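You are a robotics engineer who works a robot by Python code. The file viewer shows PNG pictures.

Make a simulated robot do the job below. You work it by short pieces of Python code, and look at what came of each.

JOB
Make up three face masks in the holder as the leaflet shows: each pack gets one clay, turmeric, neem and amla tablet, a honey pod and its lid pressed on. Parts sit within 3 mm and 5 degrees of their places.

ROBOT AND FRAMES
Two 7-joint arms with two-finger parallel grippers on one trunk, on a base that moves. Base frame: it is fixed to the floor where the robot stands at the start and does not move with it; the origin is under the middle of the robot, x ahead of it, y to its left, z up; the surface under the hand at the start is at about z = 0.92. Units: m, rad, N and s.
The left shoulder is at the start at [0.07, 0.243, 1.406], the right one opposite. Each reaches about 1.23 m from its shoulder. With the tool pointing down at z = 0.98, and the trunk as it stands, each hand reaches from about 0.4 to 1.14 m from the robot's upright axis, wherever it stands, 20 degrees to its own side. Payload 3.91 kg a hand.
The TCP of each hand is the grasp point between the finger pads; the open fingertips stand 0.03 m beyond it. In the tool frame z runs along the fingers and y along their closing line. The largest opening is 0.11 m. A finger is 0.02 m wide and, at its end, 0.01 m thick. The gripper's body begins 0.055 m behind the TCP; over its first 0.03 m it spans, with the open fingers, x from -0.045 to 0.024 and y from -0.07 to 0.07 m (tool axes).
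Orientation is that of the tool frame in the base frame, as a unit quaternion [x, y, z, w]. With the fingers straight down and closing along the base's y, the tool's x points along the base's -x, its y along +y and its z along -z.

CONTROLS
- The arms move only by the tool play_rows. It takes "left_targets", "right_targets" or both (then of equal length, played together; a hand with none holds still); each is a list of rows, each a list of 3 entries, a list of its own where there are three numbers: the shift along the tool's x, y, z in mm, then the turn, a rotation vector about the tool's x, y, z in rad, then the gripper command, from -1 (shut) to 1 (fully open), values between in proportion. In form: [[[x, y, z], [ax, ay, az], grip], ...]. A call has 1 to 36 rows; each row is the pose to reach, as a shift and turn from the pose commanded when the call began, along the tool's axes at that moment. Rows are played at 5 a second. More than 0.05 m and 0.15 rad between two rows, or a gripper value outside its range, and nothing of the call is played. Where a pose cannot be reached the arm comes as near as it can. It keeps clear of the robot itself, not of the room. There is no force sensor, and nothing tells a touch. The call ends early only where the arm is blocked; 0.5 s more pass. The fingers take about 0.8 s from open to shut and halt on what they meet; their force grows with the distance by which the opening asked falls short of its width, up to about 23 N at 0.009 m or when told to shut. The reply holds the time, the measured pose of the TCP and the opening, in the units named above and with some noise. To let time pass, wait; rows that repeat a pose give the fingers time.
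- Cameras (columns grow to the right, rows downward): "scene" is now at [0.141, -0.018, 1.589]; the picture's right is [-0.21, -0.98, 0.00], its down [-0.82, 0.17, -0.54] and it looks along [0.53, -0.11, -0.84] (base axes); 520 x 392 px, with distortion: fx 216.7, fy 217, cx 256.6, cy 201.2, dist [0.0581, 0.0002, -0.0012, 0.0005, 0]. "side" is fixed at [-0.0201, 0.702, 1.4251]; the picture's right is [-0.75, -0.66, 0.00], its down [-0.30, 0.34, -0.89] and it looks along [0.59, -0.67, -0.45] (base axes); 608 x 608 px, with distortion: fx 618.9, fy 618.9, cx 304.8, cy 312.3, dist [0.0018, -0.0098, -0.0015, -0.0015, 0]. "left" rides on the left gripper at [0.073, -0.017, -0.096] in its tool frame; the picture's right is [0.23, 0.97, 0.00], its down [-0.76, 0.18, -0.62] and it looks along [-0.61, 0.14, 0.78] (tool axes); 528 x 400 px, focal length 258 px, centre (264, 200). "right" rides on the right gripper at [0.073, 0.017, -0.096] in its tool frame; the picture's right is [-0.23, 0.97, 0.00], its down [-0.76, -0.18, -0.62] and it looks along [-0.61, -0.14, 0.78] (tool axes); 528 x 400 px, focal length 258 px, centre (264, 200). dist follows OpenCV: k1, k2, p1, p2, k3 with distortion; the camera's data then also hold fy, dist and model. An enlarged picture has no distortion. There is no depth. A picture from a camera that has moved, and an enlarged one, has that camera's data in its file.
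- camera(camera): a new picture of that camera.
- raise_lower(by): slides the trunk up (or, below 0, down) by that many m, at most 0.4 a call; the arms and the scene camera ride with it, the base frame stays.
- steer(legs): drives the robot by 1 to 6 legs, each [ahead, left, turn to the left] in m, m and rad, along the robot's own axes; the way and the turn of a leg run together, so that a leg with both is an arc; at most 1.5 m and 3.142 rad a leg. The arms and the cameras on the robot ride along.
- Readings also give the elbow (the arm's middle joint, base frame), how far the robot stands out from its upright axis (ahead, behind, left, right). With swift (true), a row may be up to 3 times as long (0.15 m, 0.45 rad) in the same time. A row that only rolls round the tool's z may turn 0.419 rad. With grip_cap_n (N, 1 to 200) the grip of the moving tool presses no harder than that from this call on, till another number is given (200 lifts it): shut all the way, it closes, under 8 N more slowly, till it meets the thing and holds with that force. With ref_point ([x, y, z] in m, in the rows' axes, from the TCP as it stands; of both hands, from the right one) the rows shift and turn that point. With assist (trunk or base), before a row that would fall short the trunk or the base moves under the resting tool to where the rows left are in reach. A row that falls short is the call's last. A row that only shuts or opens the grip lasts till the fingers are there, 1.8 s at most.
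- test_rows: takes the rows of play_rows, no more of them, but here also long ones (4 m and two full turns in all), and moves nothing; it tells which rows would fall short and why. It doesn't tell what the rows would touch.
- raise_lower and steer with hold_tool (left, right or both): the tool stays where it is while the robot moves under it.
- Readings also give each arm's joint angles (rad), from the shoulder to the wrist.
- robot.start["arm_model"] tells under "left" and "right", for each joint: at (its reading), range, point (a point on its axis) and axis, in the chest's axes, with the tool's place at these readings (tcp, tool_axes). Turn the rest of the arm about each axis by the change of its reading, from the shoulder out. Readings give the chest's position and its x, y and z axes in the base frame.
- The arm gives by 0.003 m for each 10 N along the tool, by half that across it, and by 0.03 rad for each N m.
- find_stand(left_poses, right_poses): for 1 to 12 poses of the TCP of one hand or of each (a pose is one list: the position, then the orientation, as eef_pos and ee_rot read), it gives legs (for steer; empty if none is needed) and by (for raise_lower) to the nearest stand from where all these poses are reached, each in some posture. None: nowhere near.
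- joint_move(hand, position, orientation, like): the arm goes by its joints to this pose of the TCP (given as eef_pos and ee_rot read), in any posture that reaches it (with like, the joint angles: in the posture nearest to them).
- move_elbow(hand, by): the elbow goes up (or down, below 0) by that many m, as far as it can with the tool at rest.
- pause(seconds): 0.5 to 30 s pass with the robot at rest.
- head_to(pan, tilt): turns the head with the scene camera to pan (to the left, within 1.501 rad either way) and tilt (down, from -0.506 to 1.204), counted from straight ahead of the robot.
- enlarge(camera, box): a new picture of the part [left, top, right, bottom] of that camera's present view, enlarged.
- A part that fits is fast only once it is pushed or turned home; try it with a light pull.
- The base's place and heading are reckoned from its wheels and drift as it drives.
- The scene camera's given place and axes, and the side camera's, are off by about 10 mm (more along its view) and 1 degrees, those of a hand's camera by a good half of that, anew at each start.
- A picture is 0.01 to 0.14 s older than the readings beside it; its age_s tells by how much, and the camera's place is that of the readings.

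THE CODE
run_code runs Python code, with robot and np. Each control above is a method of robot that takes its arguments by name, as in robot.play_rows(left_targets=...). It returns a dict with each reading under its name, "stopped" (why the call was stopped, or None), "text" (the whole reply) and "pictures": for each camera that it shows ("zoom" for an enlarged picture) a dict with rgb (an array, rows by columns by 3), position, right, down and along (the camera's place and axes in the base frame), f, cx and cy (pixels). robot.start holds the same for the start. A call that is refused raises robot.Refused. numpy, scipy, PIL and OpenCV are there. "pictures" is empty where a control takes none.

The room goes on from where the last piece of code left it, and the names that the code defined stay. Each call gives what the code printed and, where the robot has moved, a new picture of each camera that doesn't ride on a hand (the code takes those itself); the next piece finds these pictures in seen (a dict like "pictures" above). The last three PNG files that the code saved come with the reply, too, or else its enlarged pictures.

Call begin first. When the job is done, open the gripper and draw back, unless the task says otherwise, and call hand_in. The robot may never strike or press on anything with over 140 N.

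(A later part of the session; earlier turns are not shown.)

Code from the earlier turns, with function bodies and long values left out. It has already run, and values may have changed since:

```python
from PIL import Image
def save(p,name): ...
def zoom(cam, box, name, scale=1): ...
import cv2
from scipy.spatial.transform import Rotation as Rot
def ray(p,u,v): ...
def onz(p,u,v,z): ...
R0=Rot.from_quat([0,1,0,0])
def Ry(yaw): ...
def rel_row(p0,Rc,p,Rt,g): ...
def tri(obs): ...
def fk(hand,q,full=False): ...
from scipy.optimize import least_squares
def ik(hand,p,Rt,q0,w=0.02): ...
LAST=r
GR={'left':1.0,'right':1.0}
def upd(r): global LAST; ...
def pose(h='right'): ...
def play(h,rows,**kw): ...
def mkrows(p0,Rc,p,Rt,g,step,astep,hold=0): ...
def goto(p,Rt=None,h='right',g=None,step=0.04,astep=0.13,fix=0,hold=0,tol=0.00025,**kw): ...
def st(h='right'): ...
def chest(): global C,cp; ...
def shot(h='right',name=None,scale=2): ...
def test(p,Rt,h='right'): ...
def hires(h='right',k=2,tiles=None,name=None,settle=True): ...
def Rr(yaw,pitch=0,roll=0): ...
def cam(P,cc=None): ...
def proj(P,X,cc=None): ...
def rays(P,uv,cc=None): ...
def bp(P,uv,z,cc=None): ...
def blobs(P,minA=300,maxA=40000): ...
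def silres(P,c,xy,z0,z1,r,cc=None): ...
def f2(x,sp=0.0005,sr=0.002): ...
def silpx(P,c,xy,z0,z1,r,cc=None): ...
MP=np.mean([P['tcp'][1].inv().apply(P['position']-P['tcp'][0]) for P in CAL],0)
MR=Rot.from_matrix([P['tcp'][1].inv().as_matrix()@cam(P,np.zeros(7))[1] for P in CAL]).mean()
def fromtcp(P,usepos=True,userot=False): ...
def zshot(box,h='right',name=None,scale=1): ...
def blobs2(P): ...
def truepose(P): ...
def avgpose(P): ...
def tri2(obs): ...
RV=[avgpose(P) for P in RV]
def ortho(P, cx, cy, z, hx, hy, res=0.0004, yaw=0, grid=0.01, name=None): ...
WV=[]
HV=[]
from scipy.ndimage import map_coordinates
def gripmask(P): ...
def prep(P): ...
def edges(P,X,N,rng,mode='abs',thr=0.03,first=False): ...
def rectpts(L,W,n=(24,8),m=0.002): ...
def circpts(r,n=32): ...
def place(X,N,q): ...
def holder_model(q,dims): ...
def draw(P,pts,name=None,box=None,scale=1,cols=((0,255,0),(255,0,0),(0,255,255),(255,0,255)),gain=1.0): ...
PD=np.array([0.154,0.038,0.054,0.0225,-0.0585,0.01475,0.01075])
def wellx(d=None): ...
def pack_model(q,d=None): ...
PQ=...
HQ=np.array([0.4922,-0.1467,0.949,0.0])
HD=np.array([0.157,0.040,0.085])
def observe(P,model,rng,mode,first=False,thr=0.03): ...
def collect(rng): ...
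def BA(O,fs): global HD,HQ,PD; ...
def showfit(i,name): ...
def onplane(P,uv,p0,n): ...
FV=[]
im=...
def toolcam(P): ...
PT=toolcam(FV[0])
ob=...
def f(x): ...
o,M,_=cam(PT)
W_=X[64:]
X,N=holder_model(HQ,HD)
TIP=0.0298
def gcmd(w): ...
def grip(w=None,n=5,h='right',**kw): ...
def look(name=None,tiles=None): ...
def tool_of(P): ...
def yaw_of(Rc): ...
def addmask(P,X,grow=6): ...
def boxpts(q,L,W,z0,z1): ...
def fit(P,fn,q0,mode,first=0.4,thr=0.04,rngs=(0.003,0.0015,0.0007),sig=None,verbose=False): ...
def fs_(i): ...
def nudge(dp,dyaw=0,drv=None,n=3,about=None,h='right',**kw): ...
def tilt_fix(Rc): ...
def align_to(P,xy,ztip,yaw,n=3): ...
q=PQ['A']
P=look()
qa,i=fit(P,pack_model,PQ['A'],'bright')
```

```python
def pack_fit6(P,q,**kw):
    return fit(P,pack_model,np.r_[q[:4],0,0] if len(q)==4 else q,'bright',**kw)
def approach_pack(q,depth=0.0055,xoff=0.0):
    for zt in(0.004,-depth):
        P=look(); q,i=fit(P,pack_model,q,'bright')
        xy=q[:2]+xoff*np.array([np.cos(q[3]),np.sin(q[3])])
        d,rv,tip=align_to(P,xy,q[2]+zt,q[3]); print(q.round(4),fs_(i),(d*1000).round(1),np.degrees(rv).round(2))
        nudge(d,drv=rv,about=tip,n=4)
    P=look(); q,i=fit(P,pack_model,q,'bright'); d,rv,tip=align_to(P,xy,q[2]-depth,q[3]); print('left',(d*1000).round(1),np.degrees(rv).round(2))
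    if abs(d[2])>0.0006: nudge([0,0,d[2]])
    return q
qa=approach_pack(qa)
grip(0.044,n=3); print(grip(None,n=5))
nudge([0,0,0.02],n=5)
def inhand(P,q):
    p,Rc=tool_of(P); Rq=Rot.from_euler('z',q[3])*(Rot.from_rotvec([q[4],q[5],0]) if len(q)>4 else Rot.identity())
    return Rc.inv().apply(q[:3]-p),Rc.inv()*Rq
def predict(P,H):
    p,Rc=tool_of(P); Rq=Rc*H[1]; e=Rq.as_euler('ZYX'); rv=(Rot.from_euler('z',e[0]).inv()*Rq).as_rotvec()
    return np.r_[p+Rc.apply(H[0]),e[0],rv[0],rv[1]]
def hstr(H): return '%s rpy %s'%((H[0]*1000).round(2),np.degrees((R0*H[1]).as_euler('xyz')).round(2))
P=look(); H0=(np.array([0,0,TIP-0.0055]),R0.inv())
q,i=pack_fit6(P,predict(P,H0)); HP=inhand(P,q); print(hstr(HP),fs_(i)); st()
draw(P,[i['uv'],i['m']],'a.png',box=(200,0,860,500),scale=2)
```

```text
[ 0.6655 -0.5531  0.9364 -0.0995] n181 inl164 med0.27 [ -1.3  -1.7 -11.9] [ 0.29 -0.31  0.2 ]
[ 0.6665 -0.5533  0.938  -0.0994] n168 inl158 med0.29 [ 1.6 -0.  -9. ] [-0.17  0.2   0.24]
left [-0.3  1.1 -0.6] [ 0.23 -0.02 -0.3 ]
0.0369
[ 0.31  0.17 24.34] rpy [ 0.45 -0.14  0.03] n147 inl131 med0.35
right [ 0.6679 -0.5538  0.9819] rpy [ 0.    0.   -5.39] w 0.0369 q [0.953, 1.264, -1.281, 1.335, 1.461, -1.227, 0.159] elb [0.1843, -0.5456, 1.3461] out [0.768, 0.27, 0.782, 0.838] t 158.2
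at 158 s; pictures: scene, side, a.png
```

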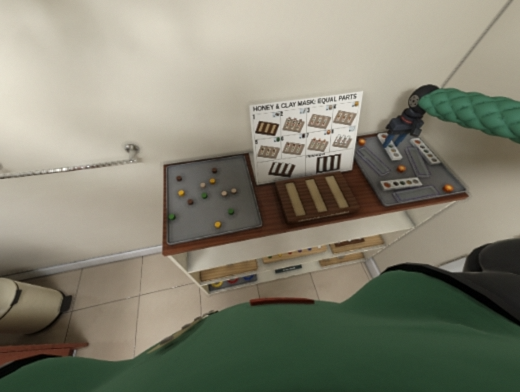

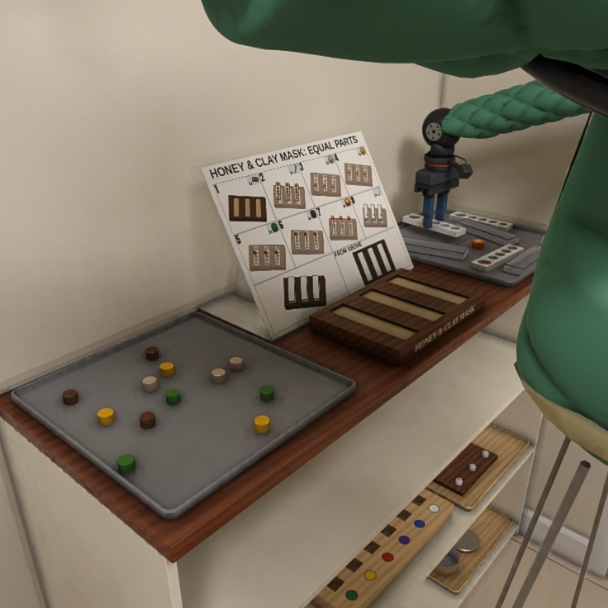

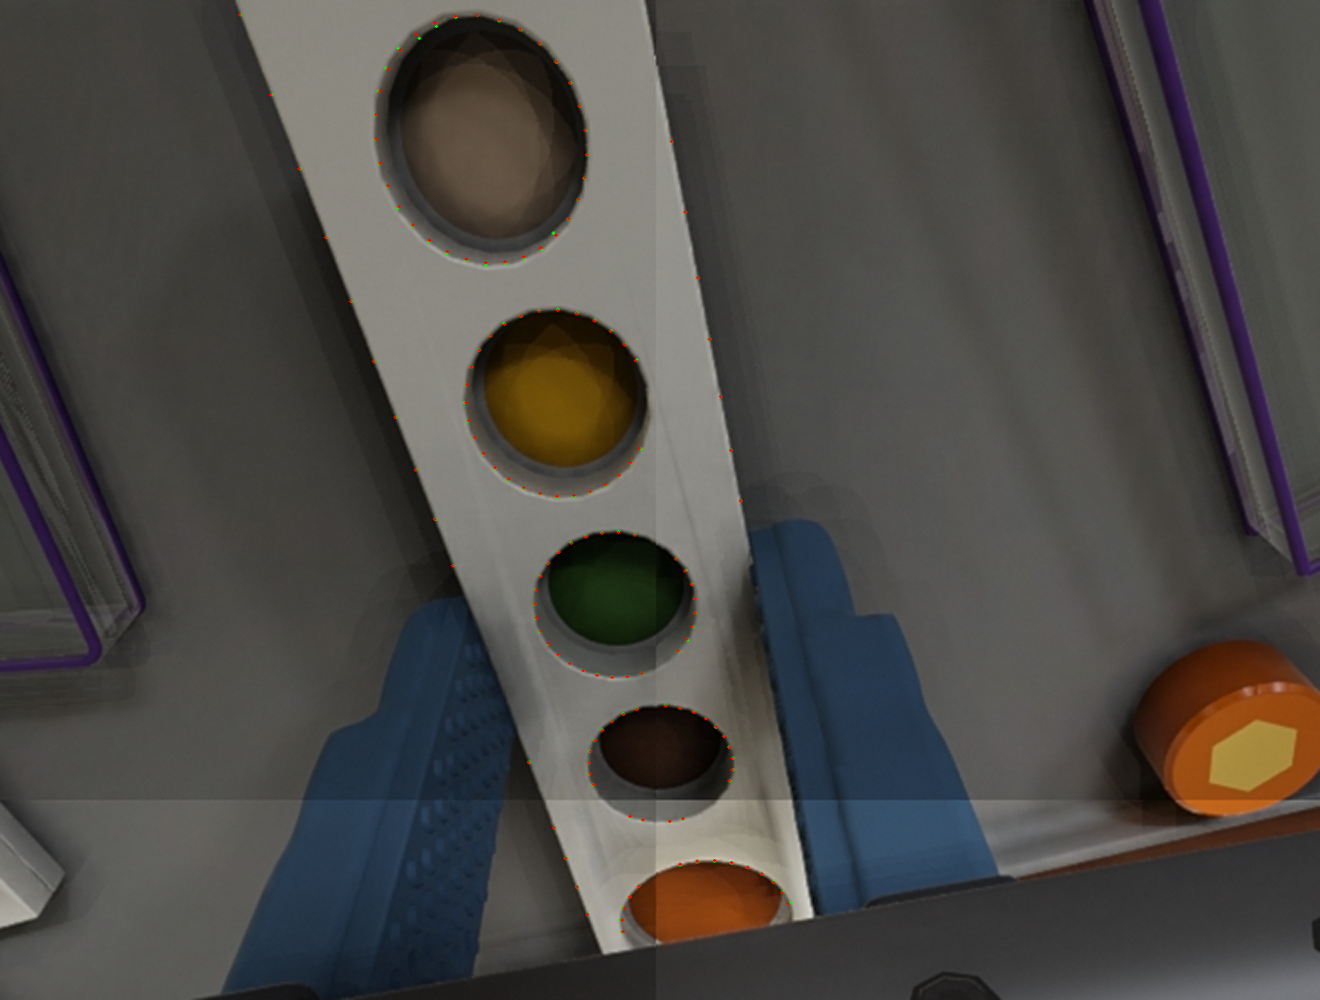

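```python
def slot(k,hq=None):  # k=0 left,1 middle,2 right
    hq=HQ if hq is None else hq
    return np.r_[hq[:2]+(1-k)*HD[2]*np.array([-np.sin(hq[3]),np.cos(hq[3])]),hq[2],hq[3]]
def carry(pts,Rt,step=0.035):
    for p in pts:
        r=goto(p,Rt,step=step)
        if r['stopped']: raise Exception('stopped')
p,Rc=pose(); carry([(p[0],p[1],1.05)],Rc); s_=slot(0)
carry([(0.49,-0.42,1.05),(s_[0],s_[1],1.04)],Ry(s_[3]))
goto((s_[0],s_[1],HQ[2]+0.013+0.008+HP[0][2]),Ry(s_[3]),step=0.015,fix=1); st()
PIN={}   # packs in the holder: pose relative to the nominal pocket
def scene_fn(skip):
    def fn(h):
        Xs=[];Ns=[]
        for k in range(3):
            if k==skip: continue
            s_=slot(k,h)
            if k in PIN:
                X,N=pack_model(np.r_[0,0,0,0.]); X,N=place(X,N,PIN[k]); 
            else: X,N=rectpts(HD[0],HD[1])
            X=X+[0,(1-k)*HD[2],0]; X,N=place(X,N,h); Xs.append(X); Ns.append(N)
        return np.concatenate(Xs),np.concatenate(Ns)
    return fn
def meas_pack(k,name=None):
    global HP
    P=look(); q,i=pack_fit6(P,predict(P,HP)); HP=inhand(P,q)
    Pm=addmask(P,boxpts(q,PD[0],PD[1],-0.013,0))
    h,j=fit(Pm,scene_fn(k),np.r_[HQ,0,0],'abs',first=0.35,thr=0.05,sig=[0.002,0.002,0.0015,0.01,0.002,0.002])
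    s_=slot(k,h); e=q[:4]-s_
    print('pack-slot mm',(e[:3]*1000).round(2),'yaw',np.degrees(e[3]).round(2),'tilt',np.degrees(q[4:]-h[4:]).round(2),'|',fs_(i),'|',fs_(j),'|',hstr(HP),'holder',((h[:3]-HQ[:3])*1000).round(1))
    if name: draw(P,[i['uv'],i['m'],j['uv'],j['m']],name,box=(0,0,1056,560),scale=1.5,gain=1.3)
    return q,h,e
q,h,e=meas_pack(0,'a.png')
```

```text
right [ 0.4922 -0.0619  0.9936] rpy [ 0.   -0.11 -0.46] w 0.0369 q [0.904, 1.072, -1.395, 2.213, 1.063, -1.424, 1.161] elb [0.2519, -0.4961, 1.2756] out [0.659, 0.27, 0.784, 0.783] t 167.5
pack-slot mm [-1.13 -0.31 21.51] yaw -0.14 tilt [ 0.14 -0.39] | n143 inl131 med0.24 | n71 inl71 med0.08 | [ 0.21  0.16 24.41] rpy [ 0.17 -0.25  0.06] holder [ 1.2  0.1 -0.2]
at 168 s; pictures: scene, side, a.png
```

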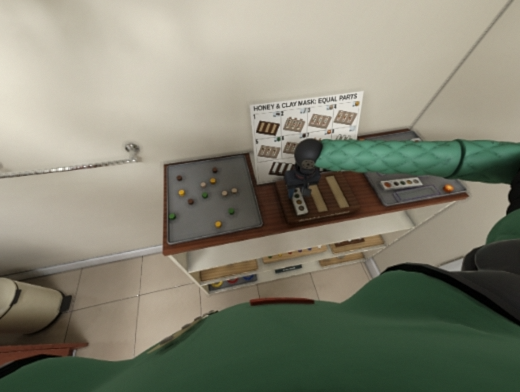

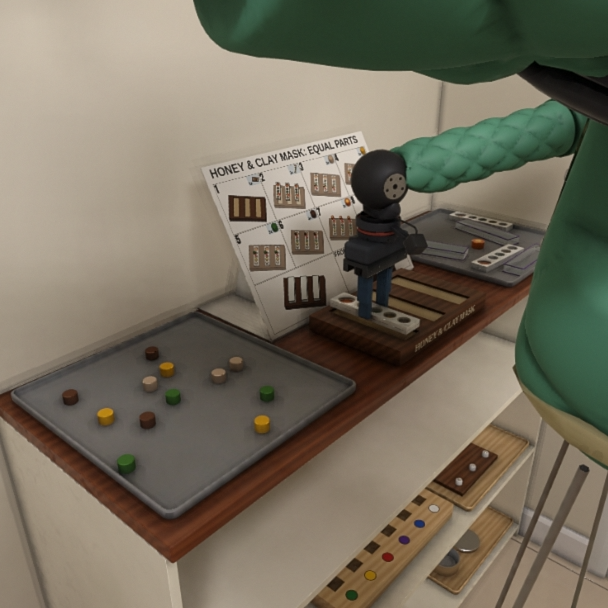

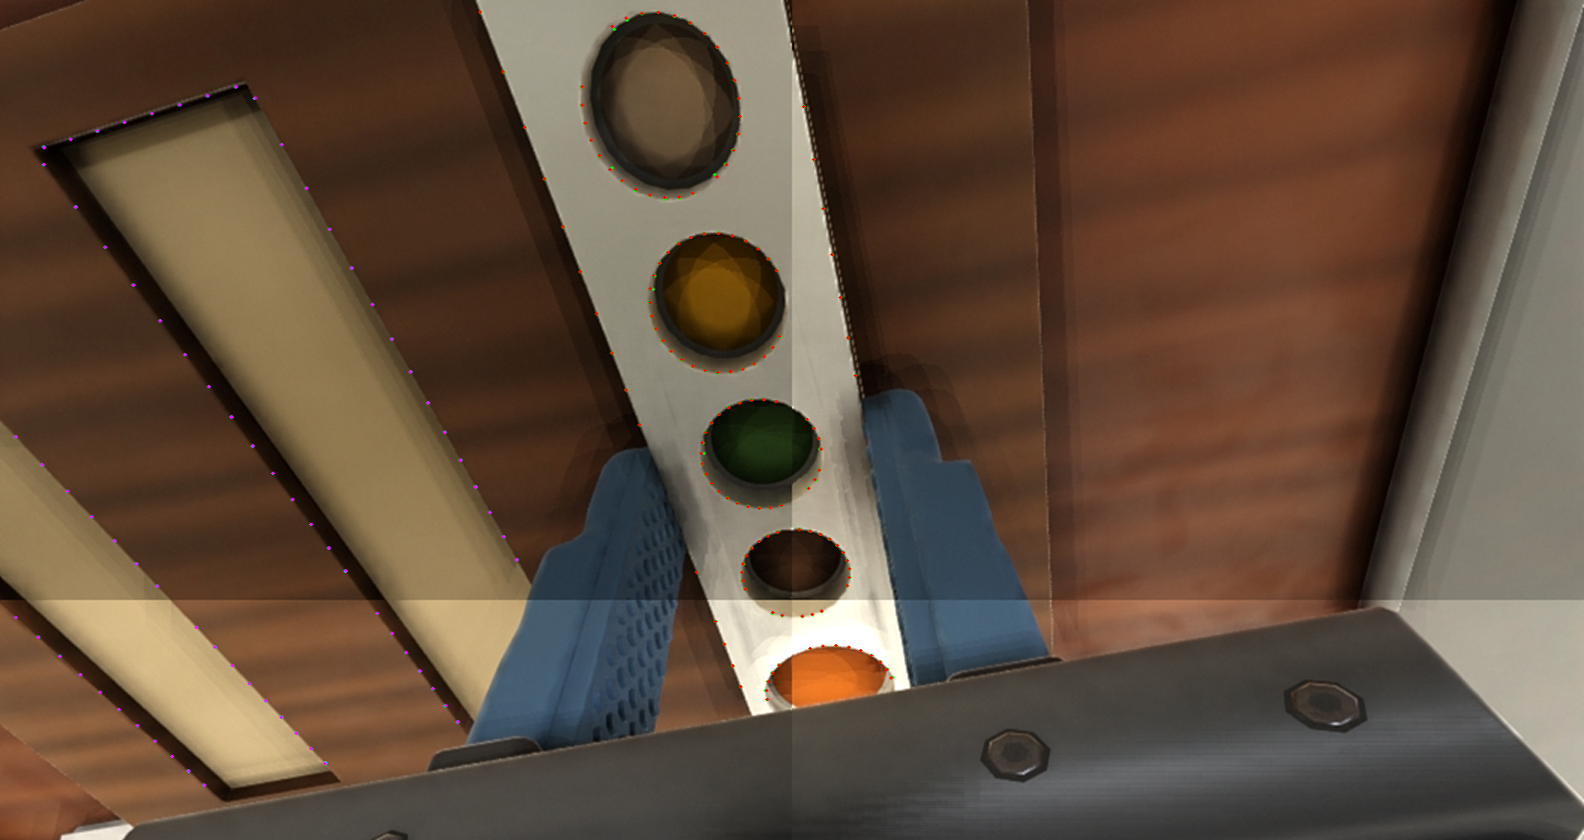

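```python
def servo(meas,z,tol=0.0003,ytol=0.0025,ttol=0.006,maxit=7,ztol=0.0012):
    for it in range(maxit):
        q,h,e=meas()
        tl=(q[4:]-h[4:]) if len(q)>4 else np.zeros(2)
        if np.abs(e[:2]).max()<tol and abs(e[3])<ytol and abs(e[2]-z)<ztol and np.abs(tl).max()<ttol: return True,q,h,e
        drv=np.r_[-tl*(np.abs(tl)>ttol*0.5),-e[3]*(abs(e[3])>ytol*0.5)]
        nudge([-e[0],-e[1],z-e[2]],drv=drv,about=q[:3],n=3)
    q,h,e=meas()
    return False,q,h,e
ok,q,h,e=servo(lambda:meas_pack(0),0.0155); print(ok)
```

```text
pack-slot mm [-1.16 -0.34 21.48] yaw -0.14 tilt [ 0.03 -0.42] | n143 inl130 med0.24 | n71 inl71 med0.08 | [ 0.2   0.16 24.44] rpy [ 0.07 -0.28  0.06] holder [ 1.2  0.1 -0.2]
pack-slot mm [-0.04  0.05 15.26] yaw -0.16 tilt [-0.06 -0.36] | n143 inl130 med0.25 | n67 inl67 med0.13 | [ 0.21  0.16 24.41] rpy [ 0.03 -0.27  0.06] holder [ 1.1  0.  -0.3]
pack-slot mm [ 0.1  -0.52 15.62] yaw 0.38 tilt [0.02 0.15] | n142 inl130 med0.22 | n66 inl66 med0.08 | [ 0.21  0.16 24.42] rpy [ 0.03 -0.3   0.07] holder [0.4 0.7 0.3]
pack-slot mm [ 0.18 -0.11 15.5 ] yaw -0.12 tilt [0.07 0.22] | n142 inl128 med0.22 | n67 inl67 med0.09 | [ 0.21  0.16 24.42] rpy [ 0.03 -0.31  0.07] holder [0.8 1.  0.2]
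True
at 173 s; pictures: scene, side, 351_zoom.png, 352_zoom.png, 353_zoom.png
```

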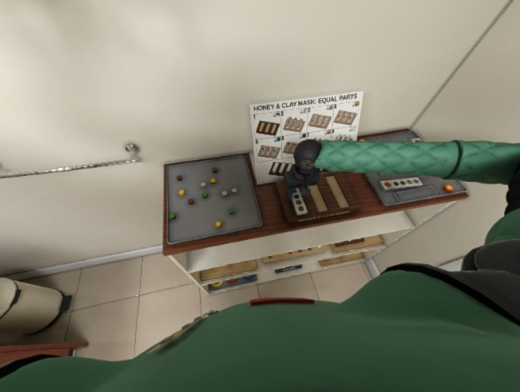

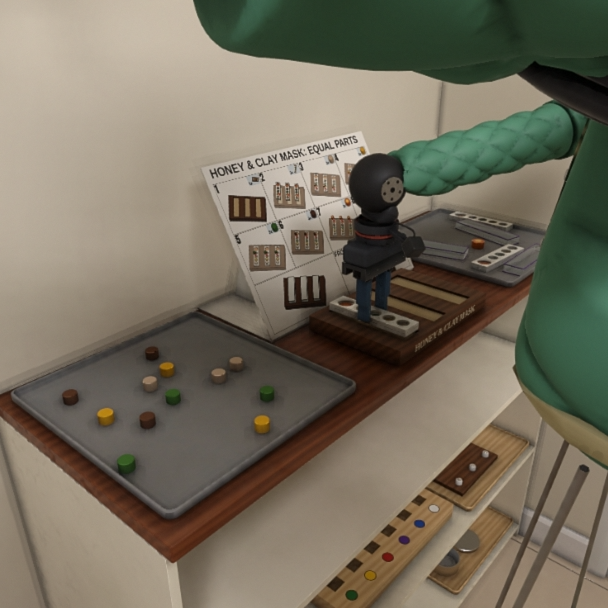

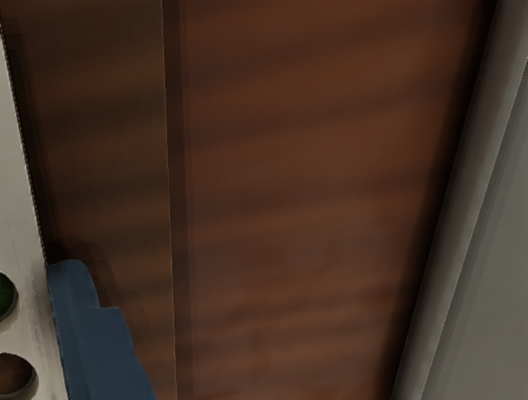

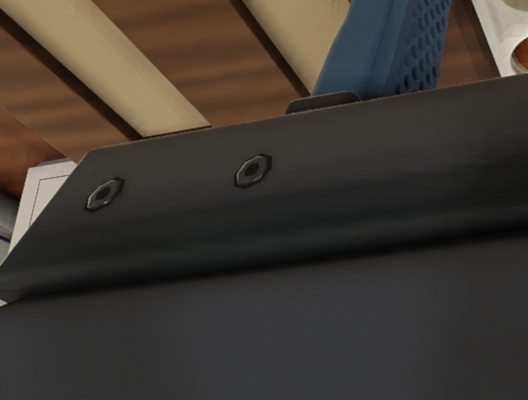

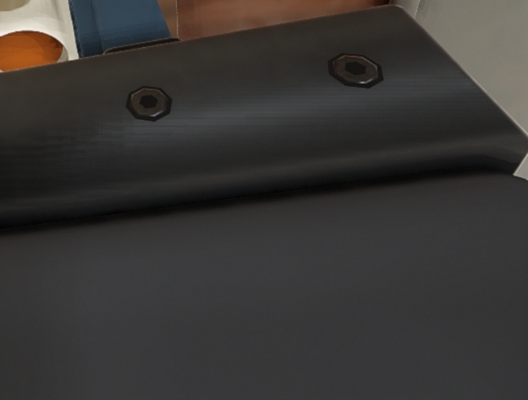

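```python
nudge([0,0,-0.0045],n=3); q,h,e=meas_pack(0)
if e[2]<0.012:
    nudge([-e[0]*0.5,-e[1]*0.5,0.0078-e[2]],n=3); q,h,e=meas_pack(0,'a.png')
```

```text
pack-slot mm [ 0.2  -0.72 10.32] yaw -0.16 tilt [0.06 0.27] | n142 inl130 med0.23 | n61 inl59 med0.08 | [ 0.21  0.17 24.4 ] rpy [ 0.04 -0.3   0.08] holder [0.8 0.7 0.6]
pack-slot mm [0.41 0.04 8.16] yaw -0.13 tilt [0.07 0.25] | n142 inl131 med0.23 | n59 inl58 med0.15 | [ 0.21  0.17 24.4 ] rpy [ 0.05 -0.28  0.08] holder [0.8 0.9 0. ]
at 176 s; pictures: scene, side, a.png
```

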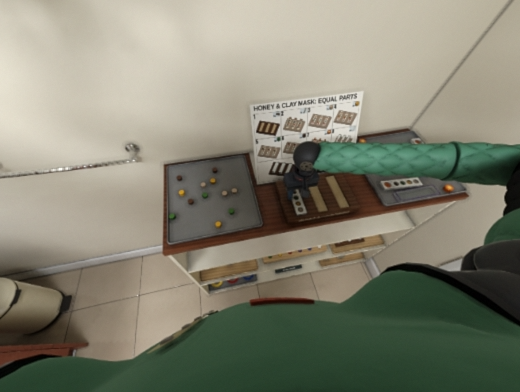

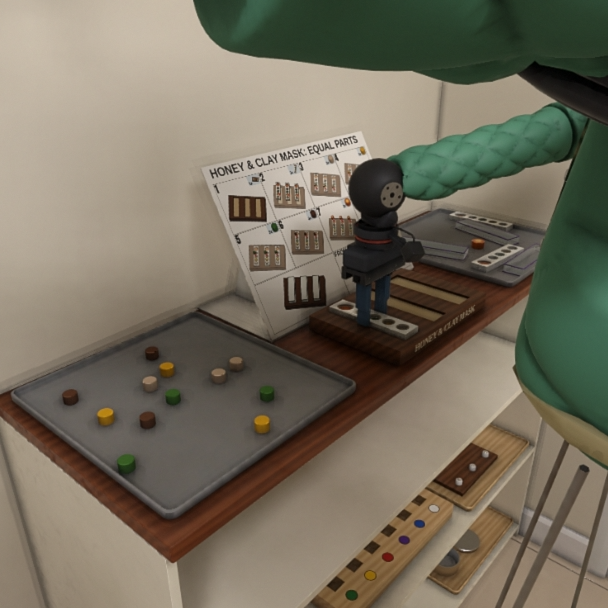

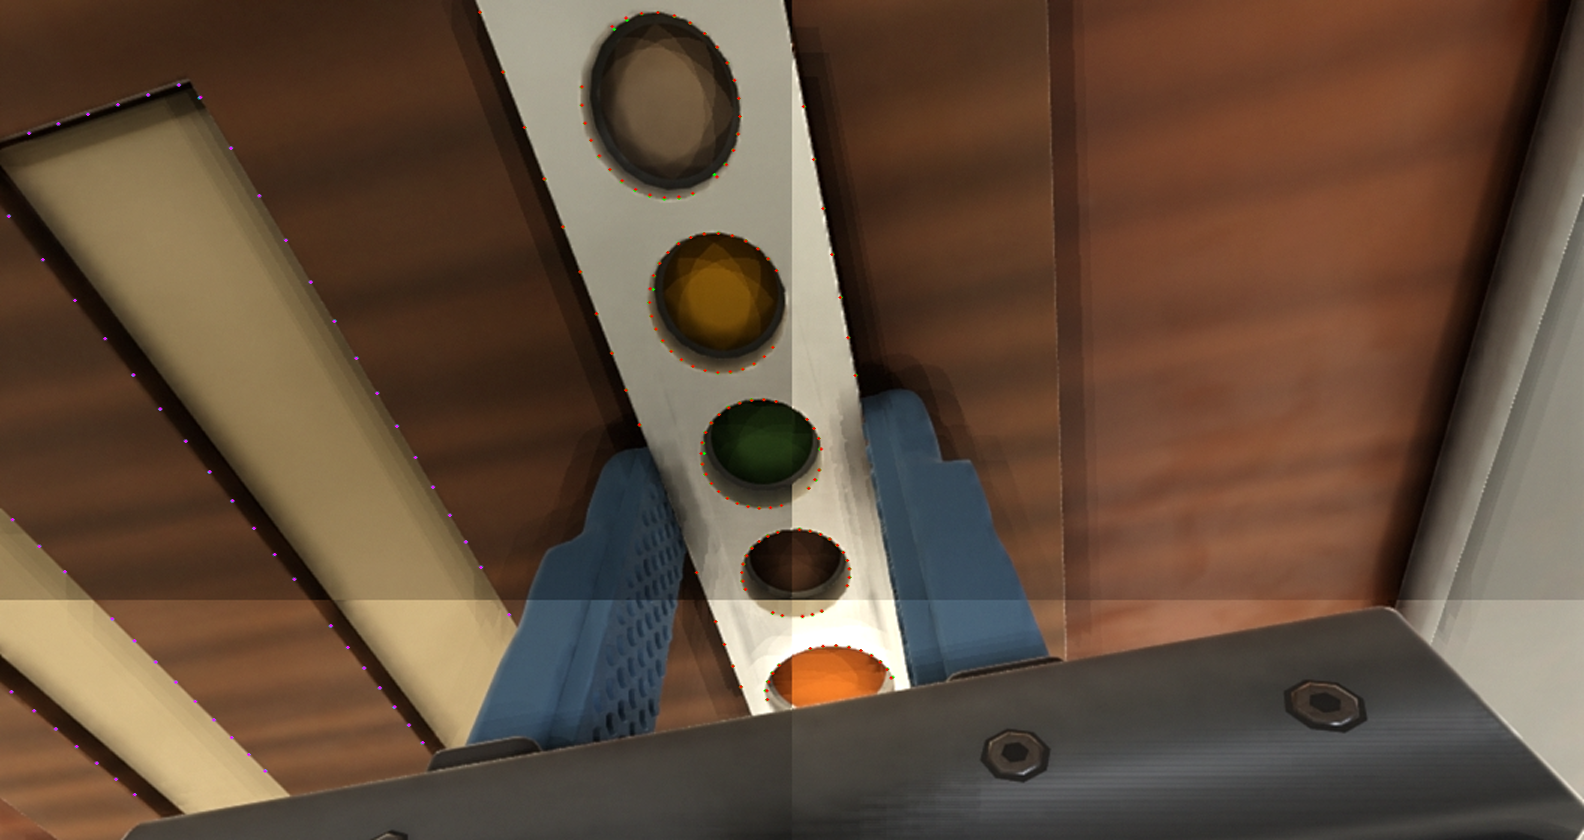

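```python
nudge([-0.0002,0,-0.0015],n=3); q,h,e=meas_pack(0)
nudge([0,0,-0.0006],n=2); q,h,e=meas_pack(0)
grip(0.052,n=4); nudge([0,0,0.025],n=4)
def survey(ks,name=None,pos=None):
    global HQ
    goto((0.475,HQ[1],1.045) if pos is None else pos,Ry(0))
    P=look(); Pm=P; res={}
    for k in ks:
        s_=slot(k); s_[2]+=0.007
        q,i=pack_fit6(P,s_); res[k]=q,i; Pm=addmask(Pm,boxpts(q,PD[0],PD[1],-0.007,0))
    free=[k for k in range(3) if k not in ks]
    def fn(h):
        X,N=rectpts(HD[0],HD[1]); return place(np.concatenate([X+[0,(1-k)*HD[2],0] for k in free]),np.tile(N,(len(free),1)),h)
    h,j=fit(Pm,fn,np.r_[HQ,0,0],'abs',first=0.35,thr=0.05,sig=[0.002,0.002,0.0015,0.01,0.002,0.002])
    print('holder',((h[:3]-HQ[:3])*1000).round(1),np.degrees(h[3:]).round(2),fs_(j))
    Rh=Rot.from_euler('z',h[3])*Rot.from_rotvec([h[4],h[5],0])
    for k in ks:
        q,i=res[k]; d=Rh.inv().apply(q[:3]-h[:3])-[0,(1-k)*HD[2],0]; PIN[k]=np.r_[d,q[3]-h[3]]
        print(k,(d*1000).round(2),np.degrees(q[3:]-h[3:]).round(2),fs_(i))
    if name: draw(P,[j['uv'],j['m']]+[res[k][1]['m'] for k in ks],name,box=(0,0,1056,560),scale=1.5,gain=1.3)
grip(0.11); survey([0],'a.png')
```

```text
pack-slot mm [-0.27  0.58  8.24] yaw 0.03 tilt [-0.09  0.21] | n142 inl133 med0.23 | n59 inl58 med0.10 | [ 0.21  0.14 24.42] rpy [ 0.04 -0.28  0.07] holder [ 0.4  0.2 -0.6]
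pack-slot mm [-0.01  0.3   7.17] yaw 0.02 tilt [-0.16 -0.13] | n141 inl131 med0.24 | n58 inl57 med0.12 | [ 0.22  0.15 24.41] rpy [ 0.03 -0.4   0.09] holder [ 0.1  1.3 -0.3]
holder [-0.5  1.  -0. ] [-0.22 -0.06 -0.05] n111 inl108 med0.14
0 [0.71 0.9  7.71] [-0.02  0.2   0.16] n130 inl125 med0.17
at 184 s; pictures: scene, side, a.png
```

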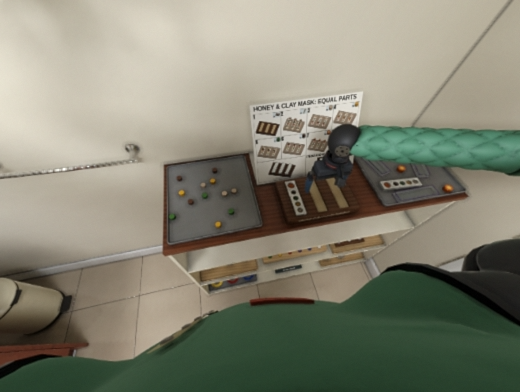

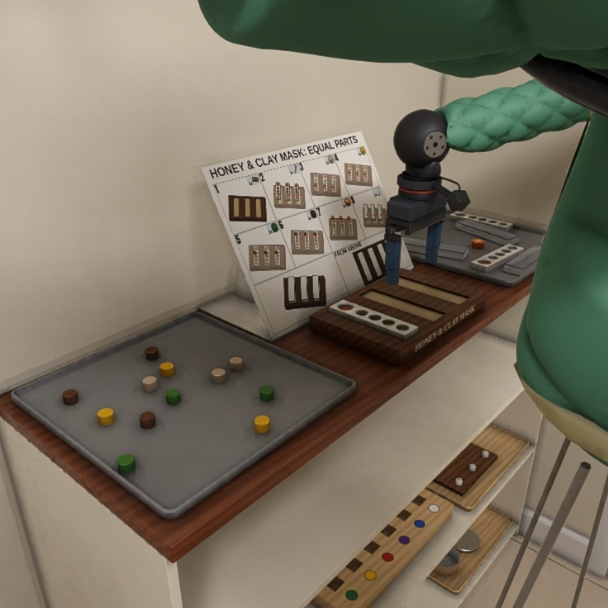

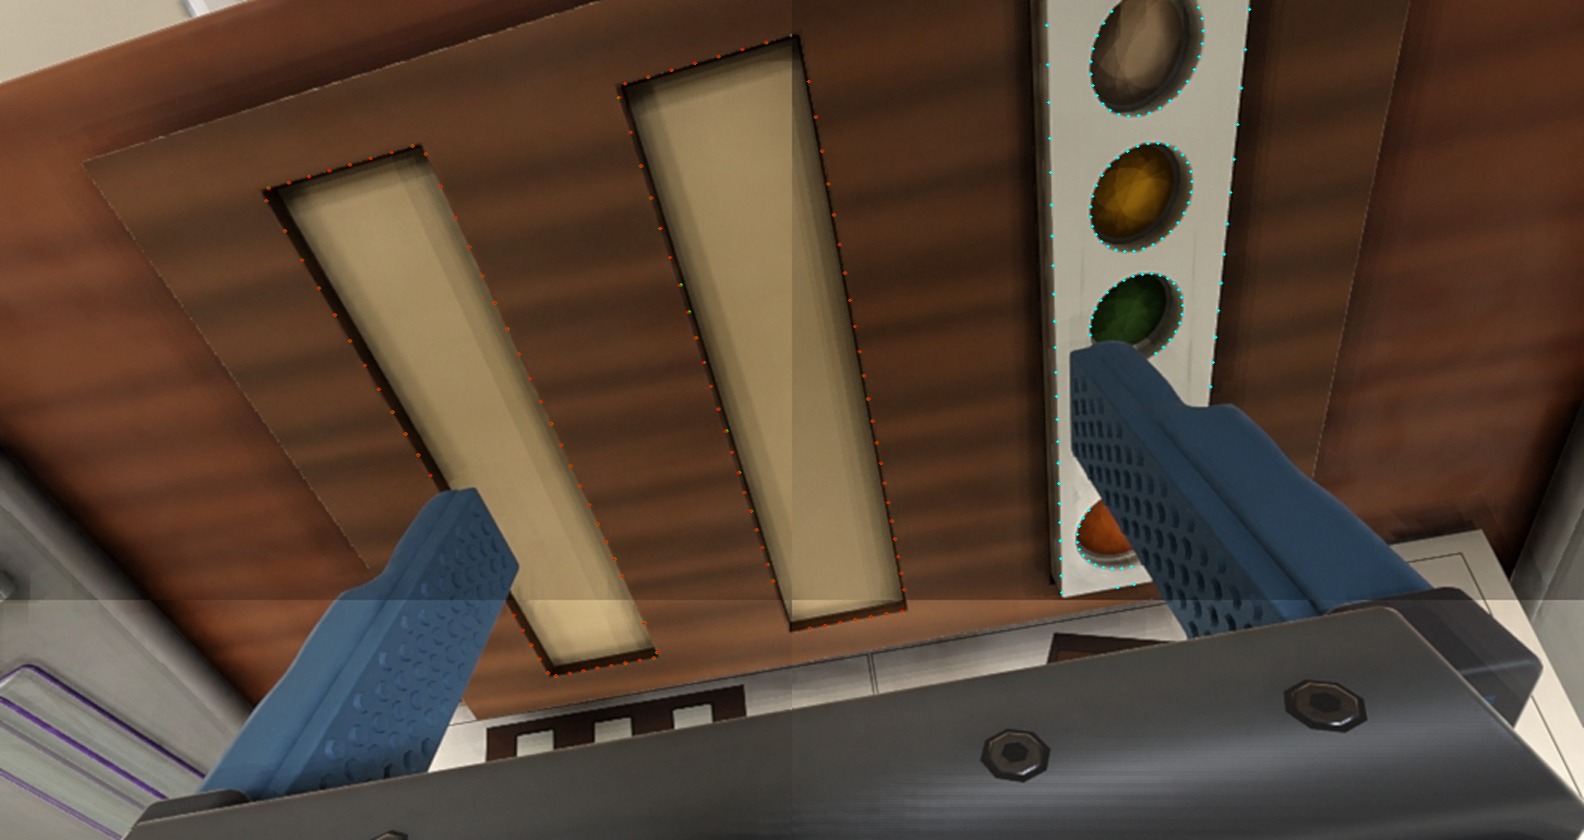

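```python
PD=np.array([0.154,0.038,0.056,0.0215,-0.0595,0.0143,0.01075]); HD=np.array([0.1556,0.0396,0.085])
survey([0])
goto((0.5,-0.35,1.08),Ry(0)); goto((0.575,-0.455,1.02),Ry(0.24)); st()
LV=[look('a.png')]
z1=zshot([190,20,322,120],name='b.png',scale=2.5)
goto((0.57,-0.50,1.0),Ry(1.3)); st()
LV.append(look('c.png'))
```

```text
holder [ 0.3  0.2 -0.6] [-0.31 -0.1  -0.07] n111 inl108 med0.19
0 [0.4  0.57 8.44] [0.01 0.33 0.23] n135 inl128 med0.18
right [ 0.5738 -0.4542  1.0233] rpy [-0.09  0.24 13.78] w 0.1099 q [1.005, 1.442, -1.381, 1.756, 1.421, -1.216, 0.098] elb [0.1109, -0.5695, 1.3964] out [0.685, 0.27, 0.781, 0.853] t 189.1
right [ 0.5709 -0.4991  0.9977] rpy [-0.37 -0.3  74.47] w 0.1099 q [0.951, 1.445, -1.367, 1.67, 1.445, -1.157, -1.052] elb [0.1087, -0.5696, 1.3902] out [0.692, 0.27, 0.781, 0.85] t 192.1
at 193 s; pictures: scene, side, a.png, b.png, c.png
```

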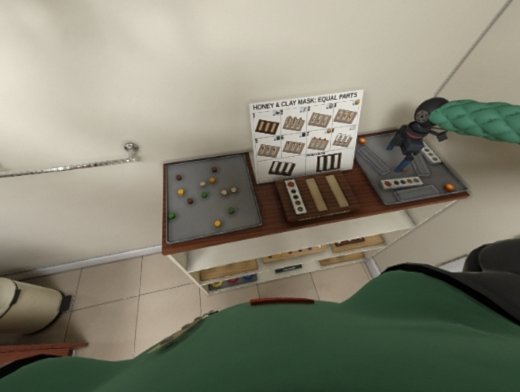

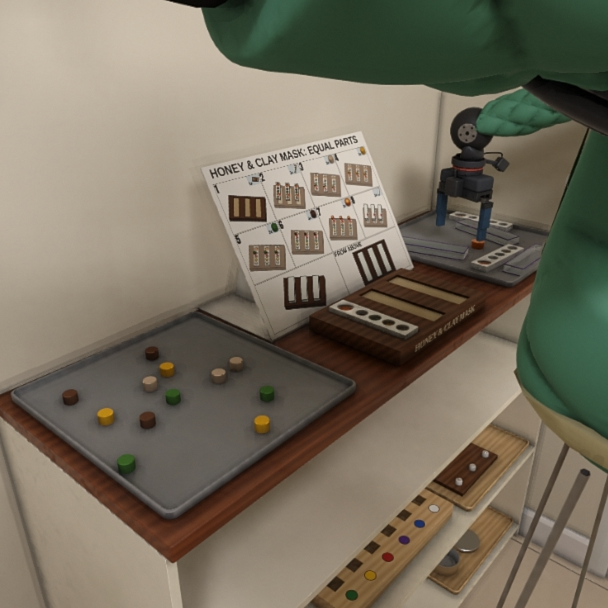

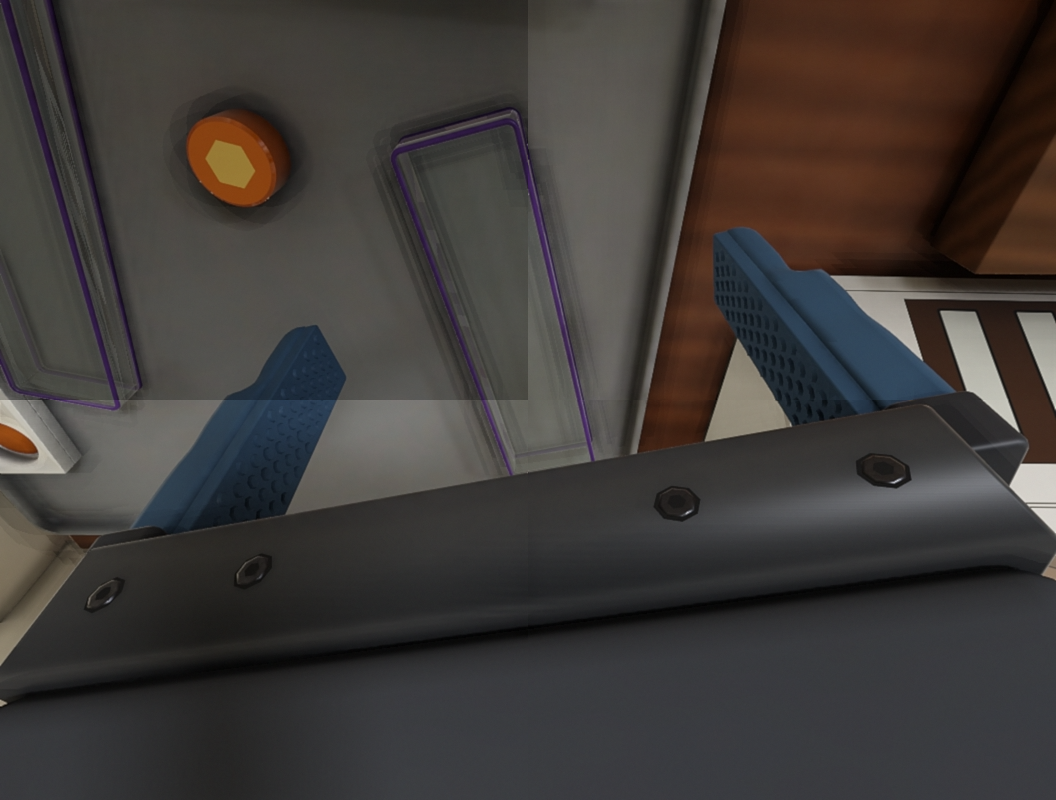

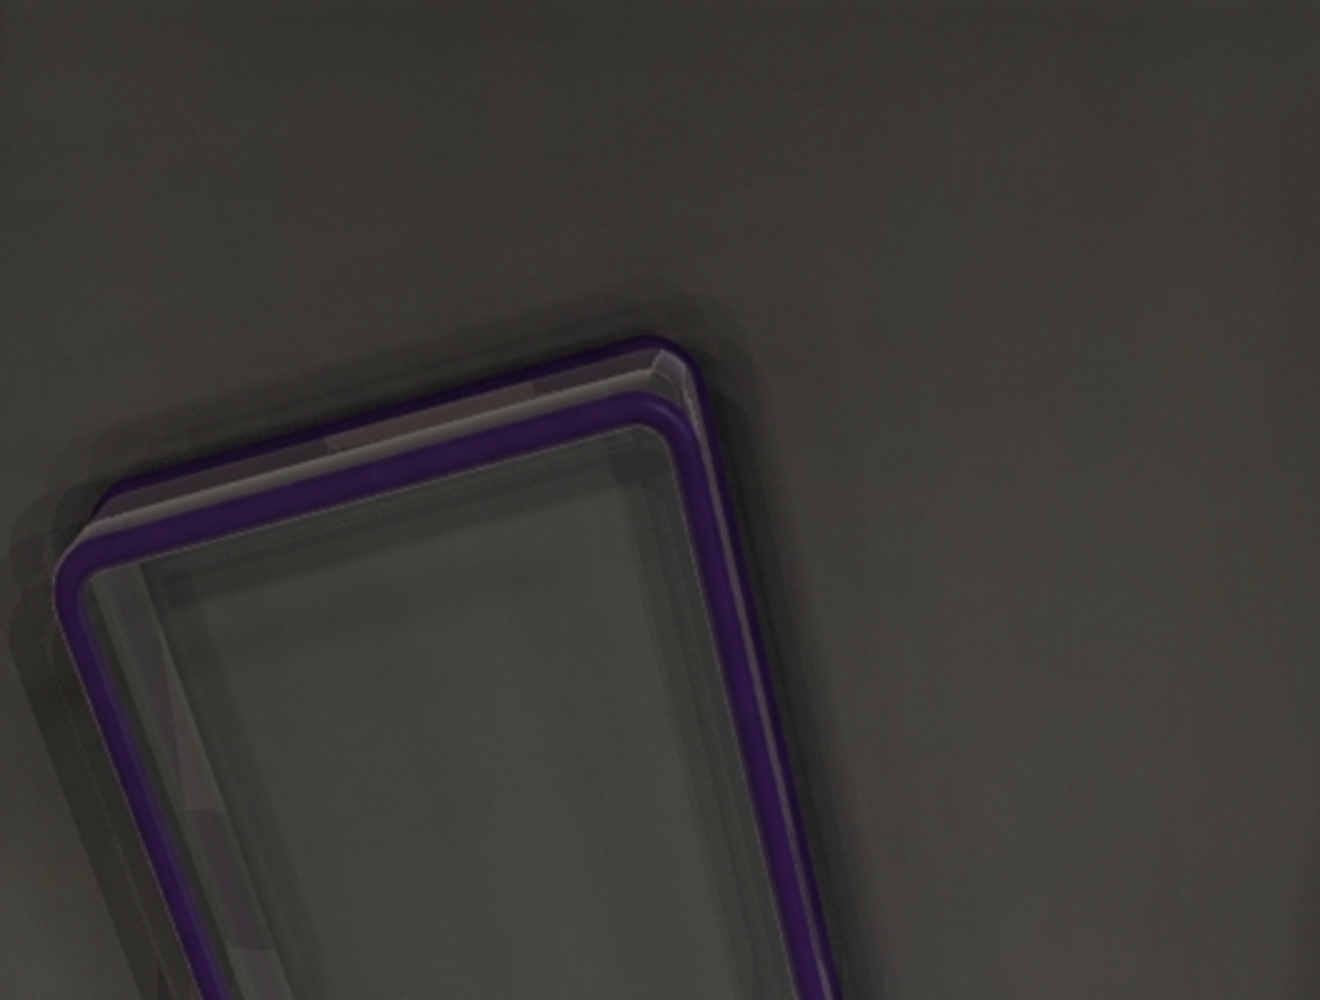

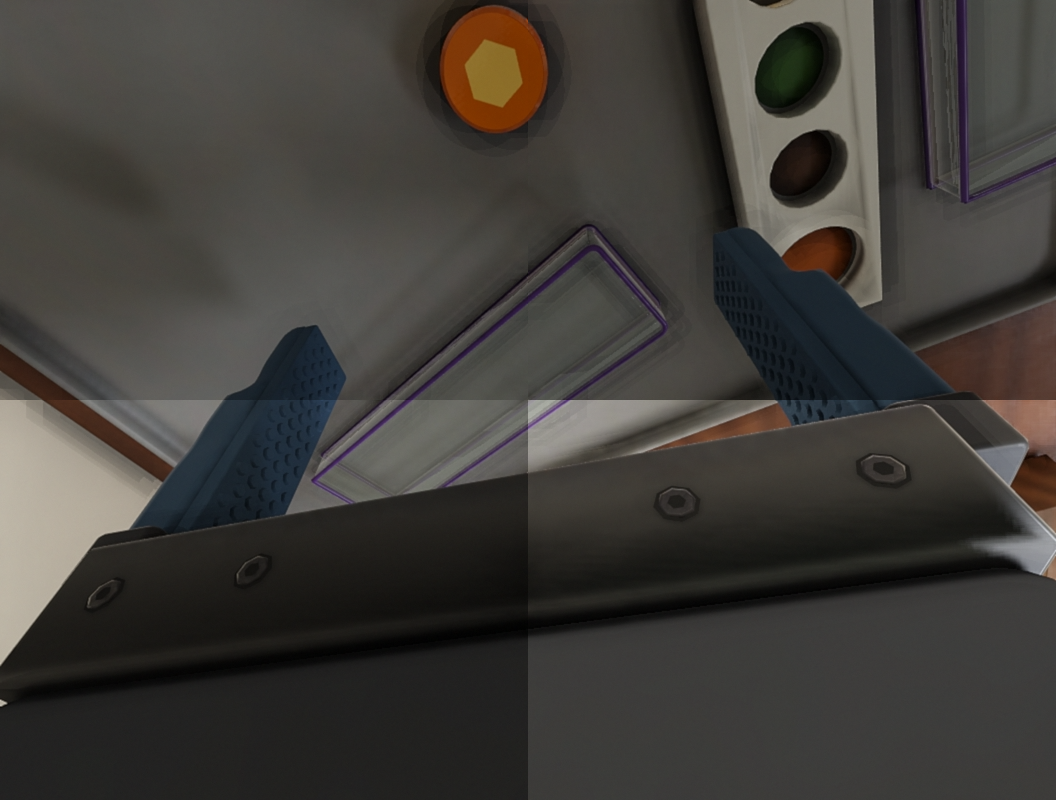

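```python
def purple(P):
    if '_p' not in P:
        im=cv2.GaussianBlur(P['rgb'].astype(np.float32),(0,0),0.6)
        P['_p']=np.maximum(np.minimum(im[...,0]*1.3,im[...,2])-im[...,1]-2,0)/(im[...,1]+im[...,2]+20)
    return P['_p']
def ridge(P,model,rng,thr=0.08):
    prep(P); X,N=model; uv=proj(P,X); S_=purple(P); o,M,_=cam(P); front=((X-o)@M[:,2])>0.03
    Tn=np.cross(N,[0,0,1.]); t2=proj(P,X+Tn*1e-4)-uv; t2/=np.linalg.norm(t2,axis=1)[:,None]
    n2=np.c_[-t2[:,1],t2[:,0]]; sc=P['f']/np.maximum((X-o)@M[:,2],0.03)
    idx=[];out=[];nn=[]
    for i in range(len(X)):
        if not front[i]: continue
        R=(rng+0.0016)*sc[i]; ss=np.arange(-R,R,0.25); pr=0; bad=False
        for a in(-1.5,0,1.5):
            U=uv[i]+ss[:,None]*n2[i]+a*t2[i]
            pr=pr+map_coordinates(S_,[U[:,1],U[:,0]],order=1)/3
        if map_coordinates(P['_m'].view(np.uint8),[U[:,1],U[:,0]],order=0,cval=1).any(): continue
        j=pr.argmax()
        if pr[j]<thr: continue
        a=b=j
        while a>0 and pr[a]>0.5*pr[j]: a-=1
        while b<len(pr)-1 and pr[b]>0.5*pr[j]: b+=1
        if a==0 or b==len(pr)-1 or (b-a)*0.25>0.0032*sc[i]+1: continue
        idx.append(i); out.append(uv[i]+n2[i]*(ss[a]+ss[b])/2); nn.append(n2[i])
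    return np.array(idx,int),np.array(out).reshape(-1,2),np.array(nn).reshape(-1,2)
_observe=observe
def observe(P,model,rng,mode,first=False,thr=0.03):
    return ridge(P,model,rng) if mode=='ridge' else _observe(P,model,rng,mode,first,thr)
LD=np.array([0.160,0.043])
def lid_model(q,d=None,dz=0):
    d=LD if d is None else d
    X,N=rectpts(d[0],d[1],n=(40,12),m=0.004); return place(X+[0,0,dz],N,q)
LQ={1:np.array([0.6165,-0.4555,0.940,0.245]),2:np.array([0.5705,-0.636,0.940,-0.27]),3:np.array([0.421,-0.532,0.940,np.pi/2])}
print(tri2([(RV[4],(438,91)),(RV[3],(289,40))]),bp(RV[4],[(438,91),(490,174)],0.94),bp(RV[2],[(836,197),(745,245)],0.94),bp(LV[1],[(966,200)],0.94))
lviews=RV+WV+LV
for P in LV: P['dv']=np.zeros(6)
def lidBA(rng,fs,ks):
    global LD
    O=[(i,k)+ridge(P,lid_model(LQ[k]),rng) for i,P in enumerate(lviews) for k in ks]; O=[o for o in O if len(o[2])>10]
    def f(x):
        r=[]; V=x[2+4*len(ks):].reshape(-1,6)
        for i,k,idx,uv,n2 in O:
            P=lviews[i] if i<7 else dict(lviews[i],dv=V[i-7]); j=ks.index(k)
            e=((proj(P,lid_model(x[2+4*j:6+4*j],x[:2])[0][idx])-uv)*n2).sum(1)/fs; r.append(np.sign(e)*np.sqrt(np.log1p(e**2))*fs/0.8)
        return np.r_[np.concatenate(r),(V[:,:3]/0.0005).ravel(),(V[:,3:]/0.0015).ravel()]
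    s=least_squares(f,np.r_[LD,np.concatenate([LQ[k] for k in ks]),np.concatenate([P['dv'] for P in lviews[7:]])],x_scale=0.001,max_nfev=15)
    LD=s.x[:2]
    for j,k in enumerate(ks): LQ[k]=s.x[2+4*j:6+4*j]
    for P,v in zip(lviews[7:],s.x[2+4*len(ks):].reshape(-1,6)): P['dv']=v
    print(len(s.fun),np.median(np.abs(s.fun))*0.8,LD,{k:v.round(4) for k,v in LQ.items()})
for rng,fs in[(0.003,3),(0.0015,1.5),(0.0007,0.7)]: lidBA(rng,fs,[1,2,3])
P=LV[1]; draw(P,[proj(P,np.r_[lid_model(LQ[1],dz=-d)[0],lid_model(LQ[3],dz=-d)[0]]) for d in(0,0.014,0.016)],'a.png',box=(500,0,1056,420),scale=3,gain=1.5)
P=WV[1]; draw(P,[proj(P,lid_model(LQ[2],dz=-d)[0]) for d in(0,0.014,0.016)],'b.png',box=(100,0,420,220),scale=5,gain=1.5)
```

```text
(array([ 0.4057, -0.6351,  0.8167]), [np.float64(1.6), np.float64(1.8)]) [[ 0.40110105 -0.61089368  0.94      ]
 [ 0.44163372 -0.61029915  0.94      ]] [[ 0.40109971 -0.45255385  0.94      ]
 [ 0.43778549 -0.45434696  0.94      ]] [[ 0.44112441 -0.45281018  0.94      ]]
1059 0.11331951908208443 [0.15813377 0.04190837] {1: array([ 0.6162, -0.4555,  0.9415,  0.2448]), 2: array([ 0.5711, -0.6344,  0.9414, -0.2566]), 3: array([ 0.4211, -0.5321,  0.9416,  1.5669])}
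1091 0.11175500963815795 [0.15814397 0.04190443] {1: array([ 0.6162, -0.4555,  0.9416,  0.2447]), 2: array([ 0.5711, -0.6343,  0.9414, -0.2567]), 3: array([ 0.4211, -0.5321,  0.9415,  1.5671])}
1105 0.1079246968473552 [0.1581376  0.04189944] {1: array([ 0.6162, -0.4555,  0.9416,  0.2447]), 2: array([ 0.5711, -0.6344,  0.9414, -0.2565]), 3: array([ 0.4211, -0.5321,  0.9415,  1.5671])}
at 193 s; pictures: a.png, b.png
```

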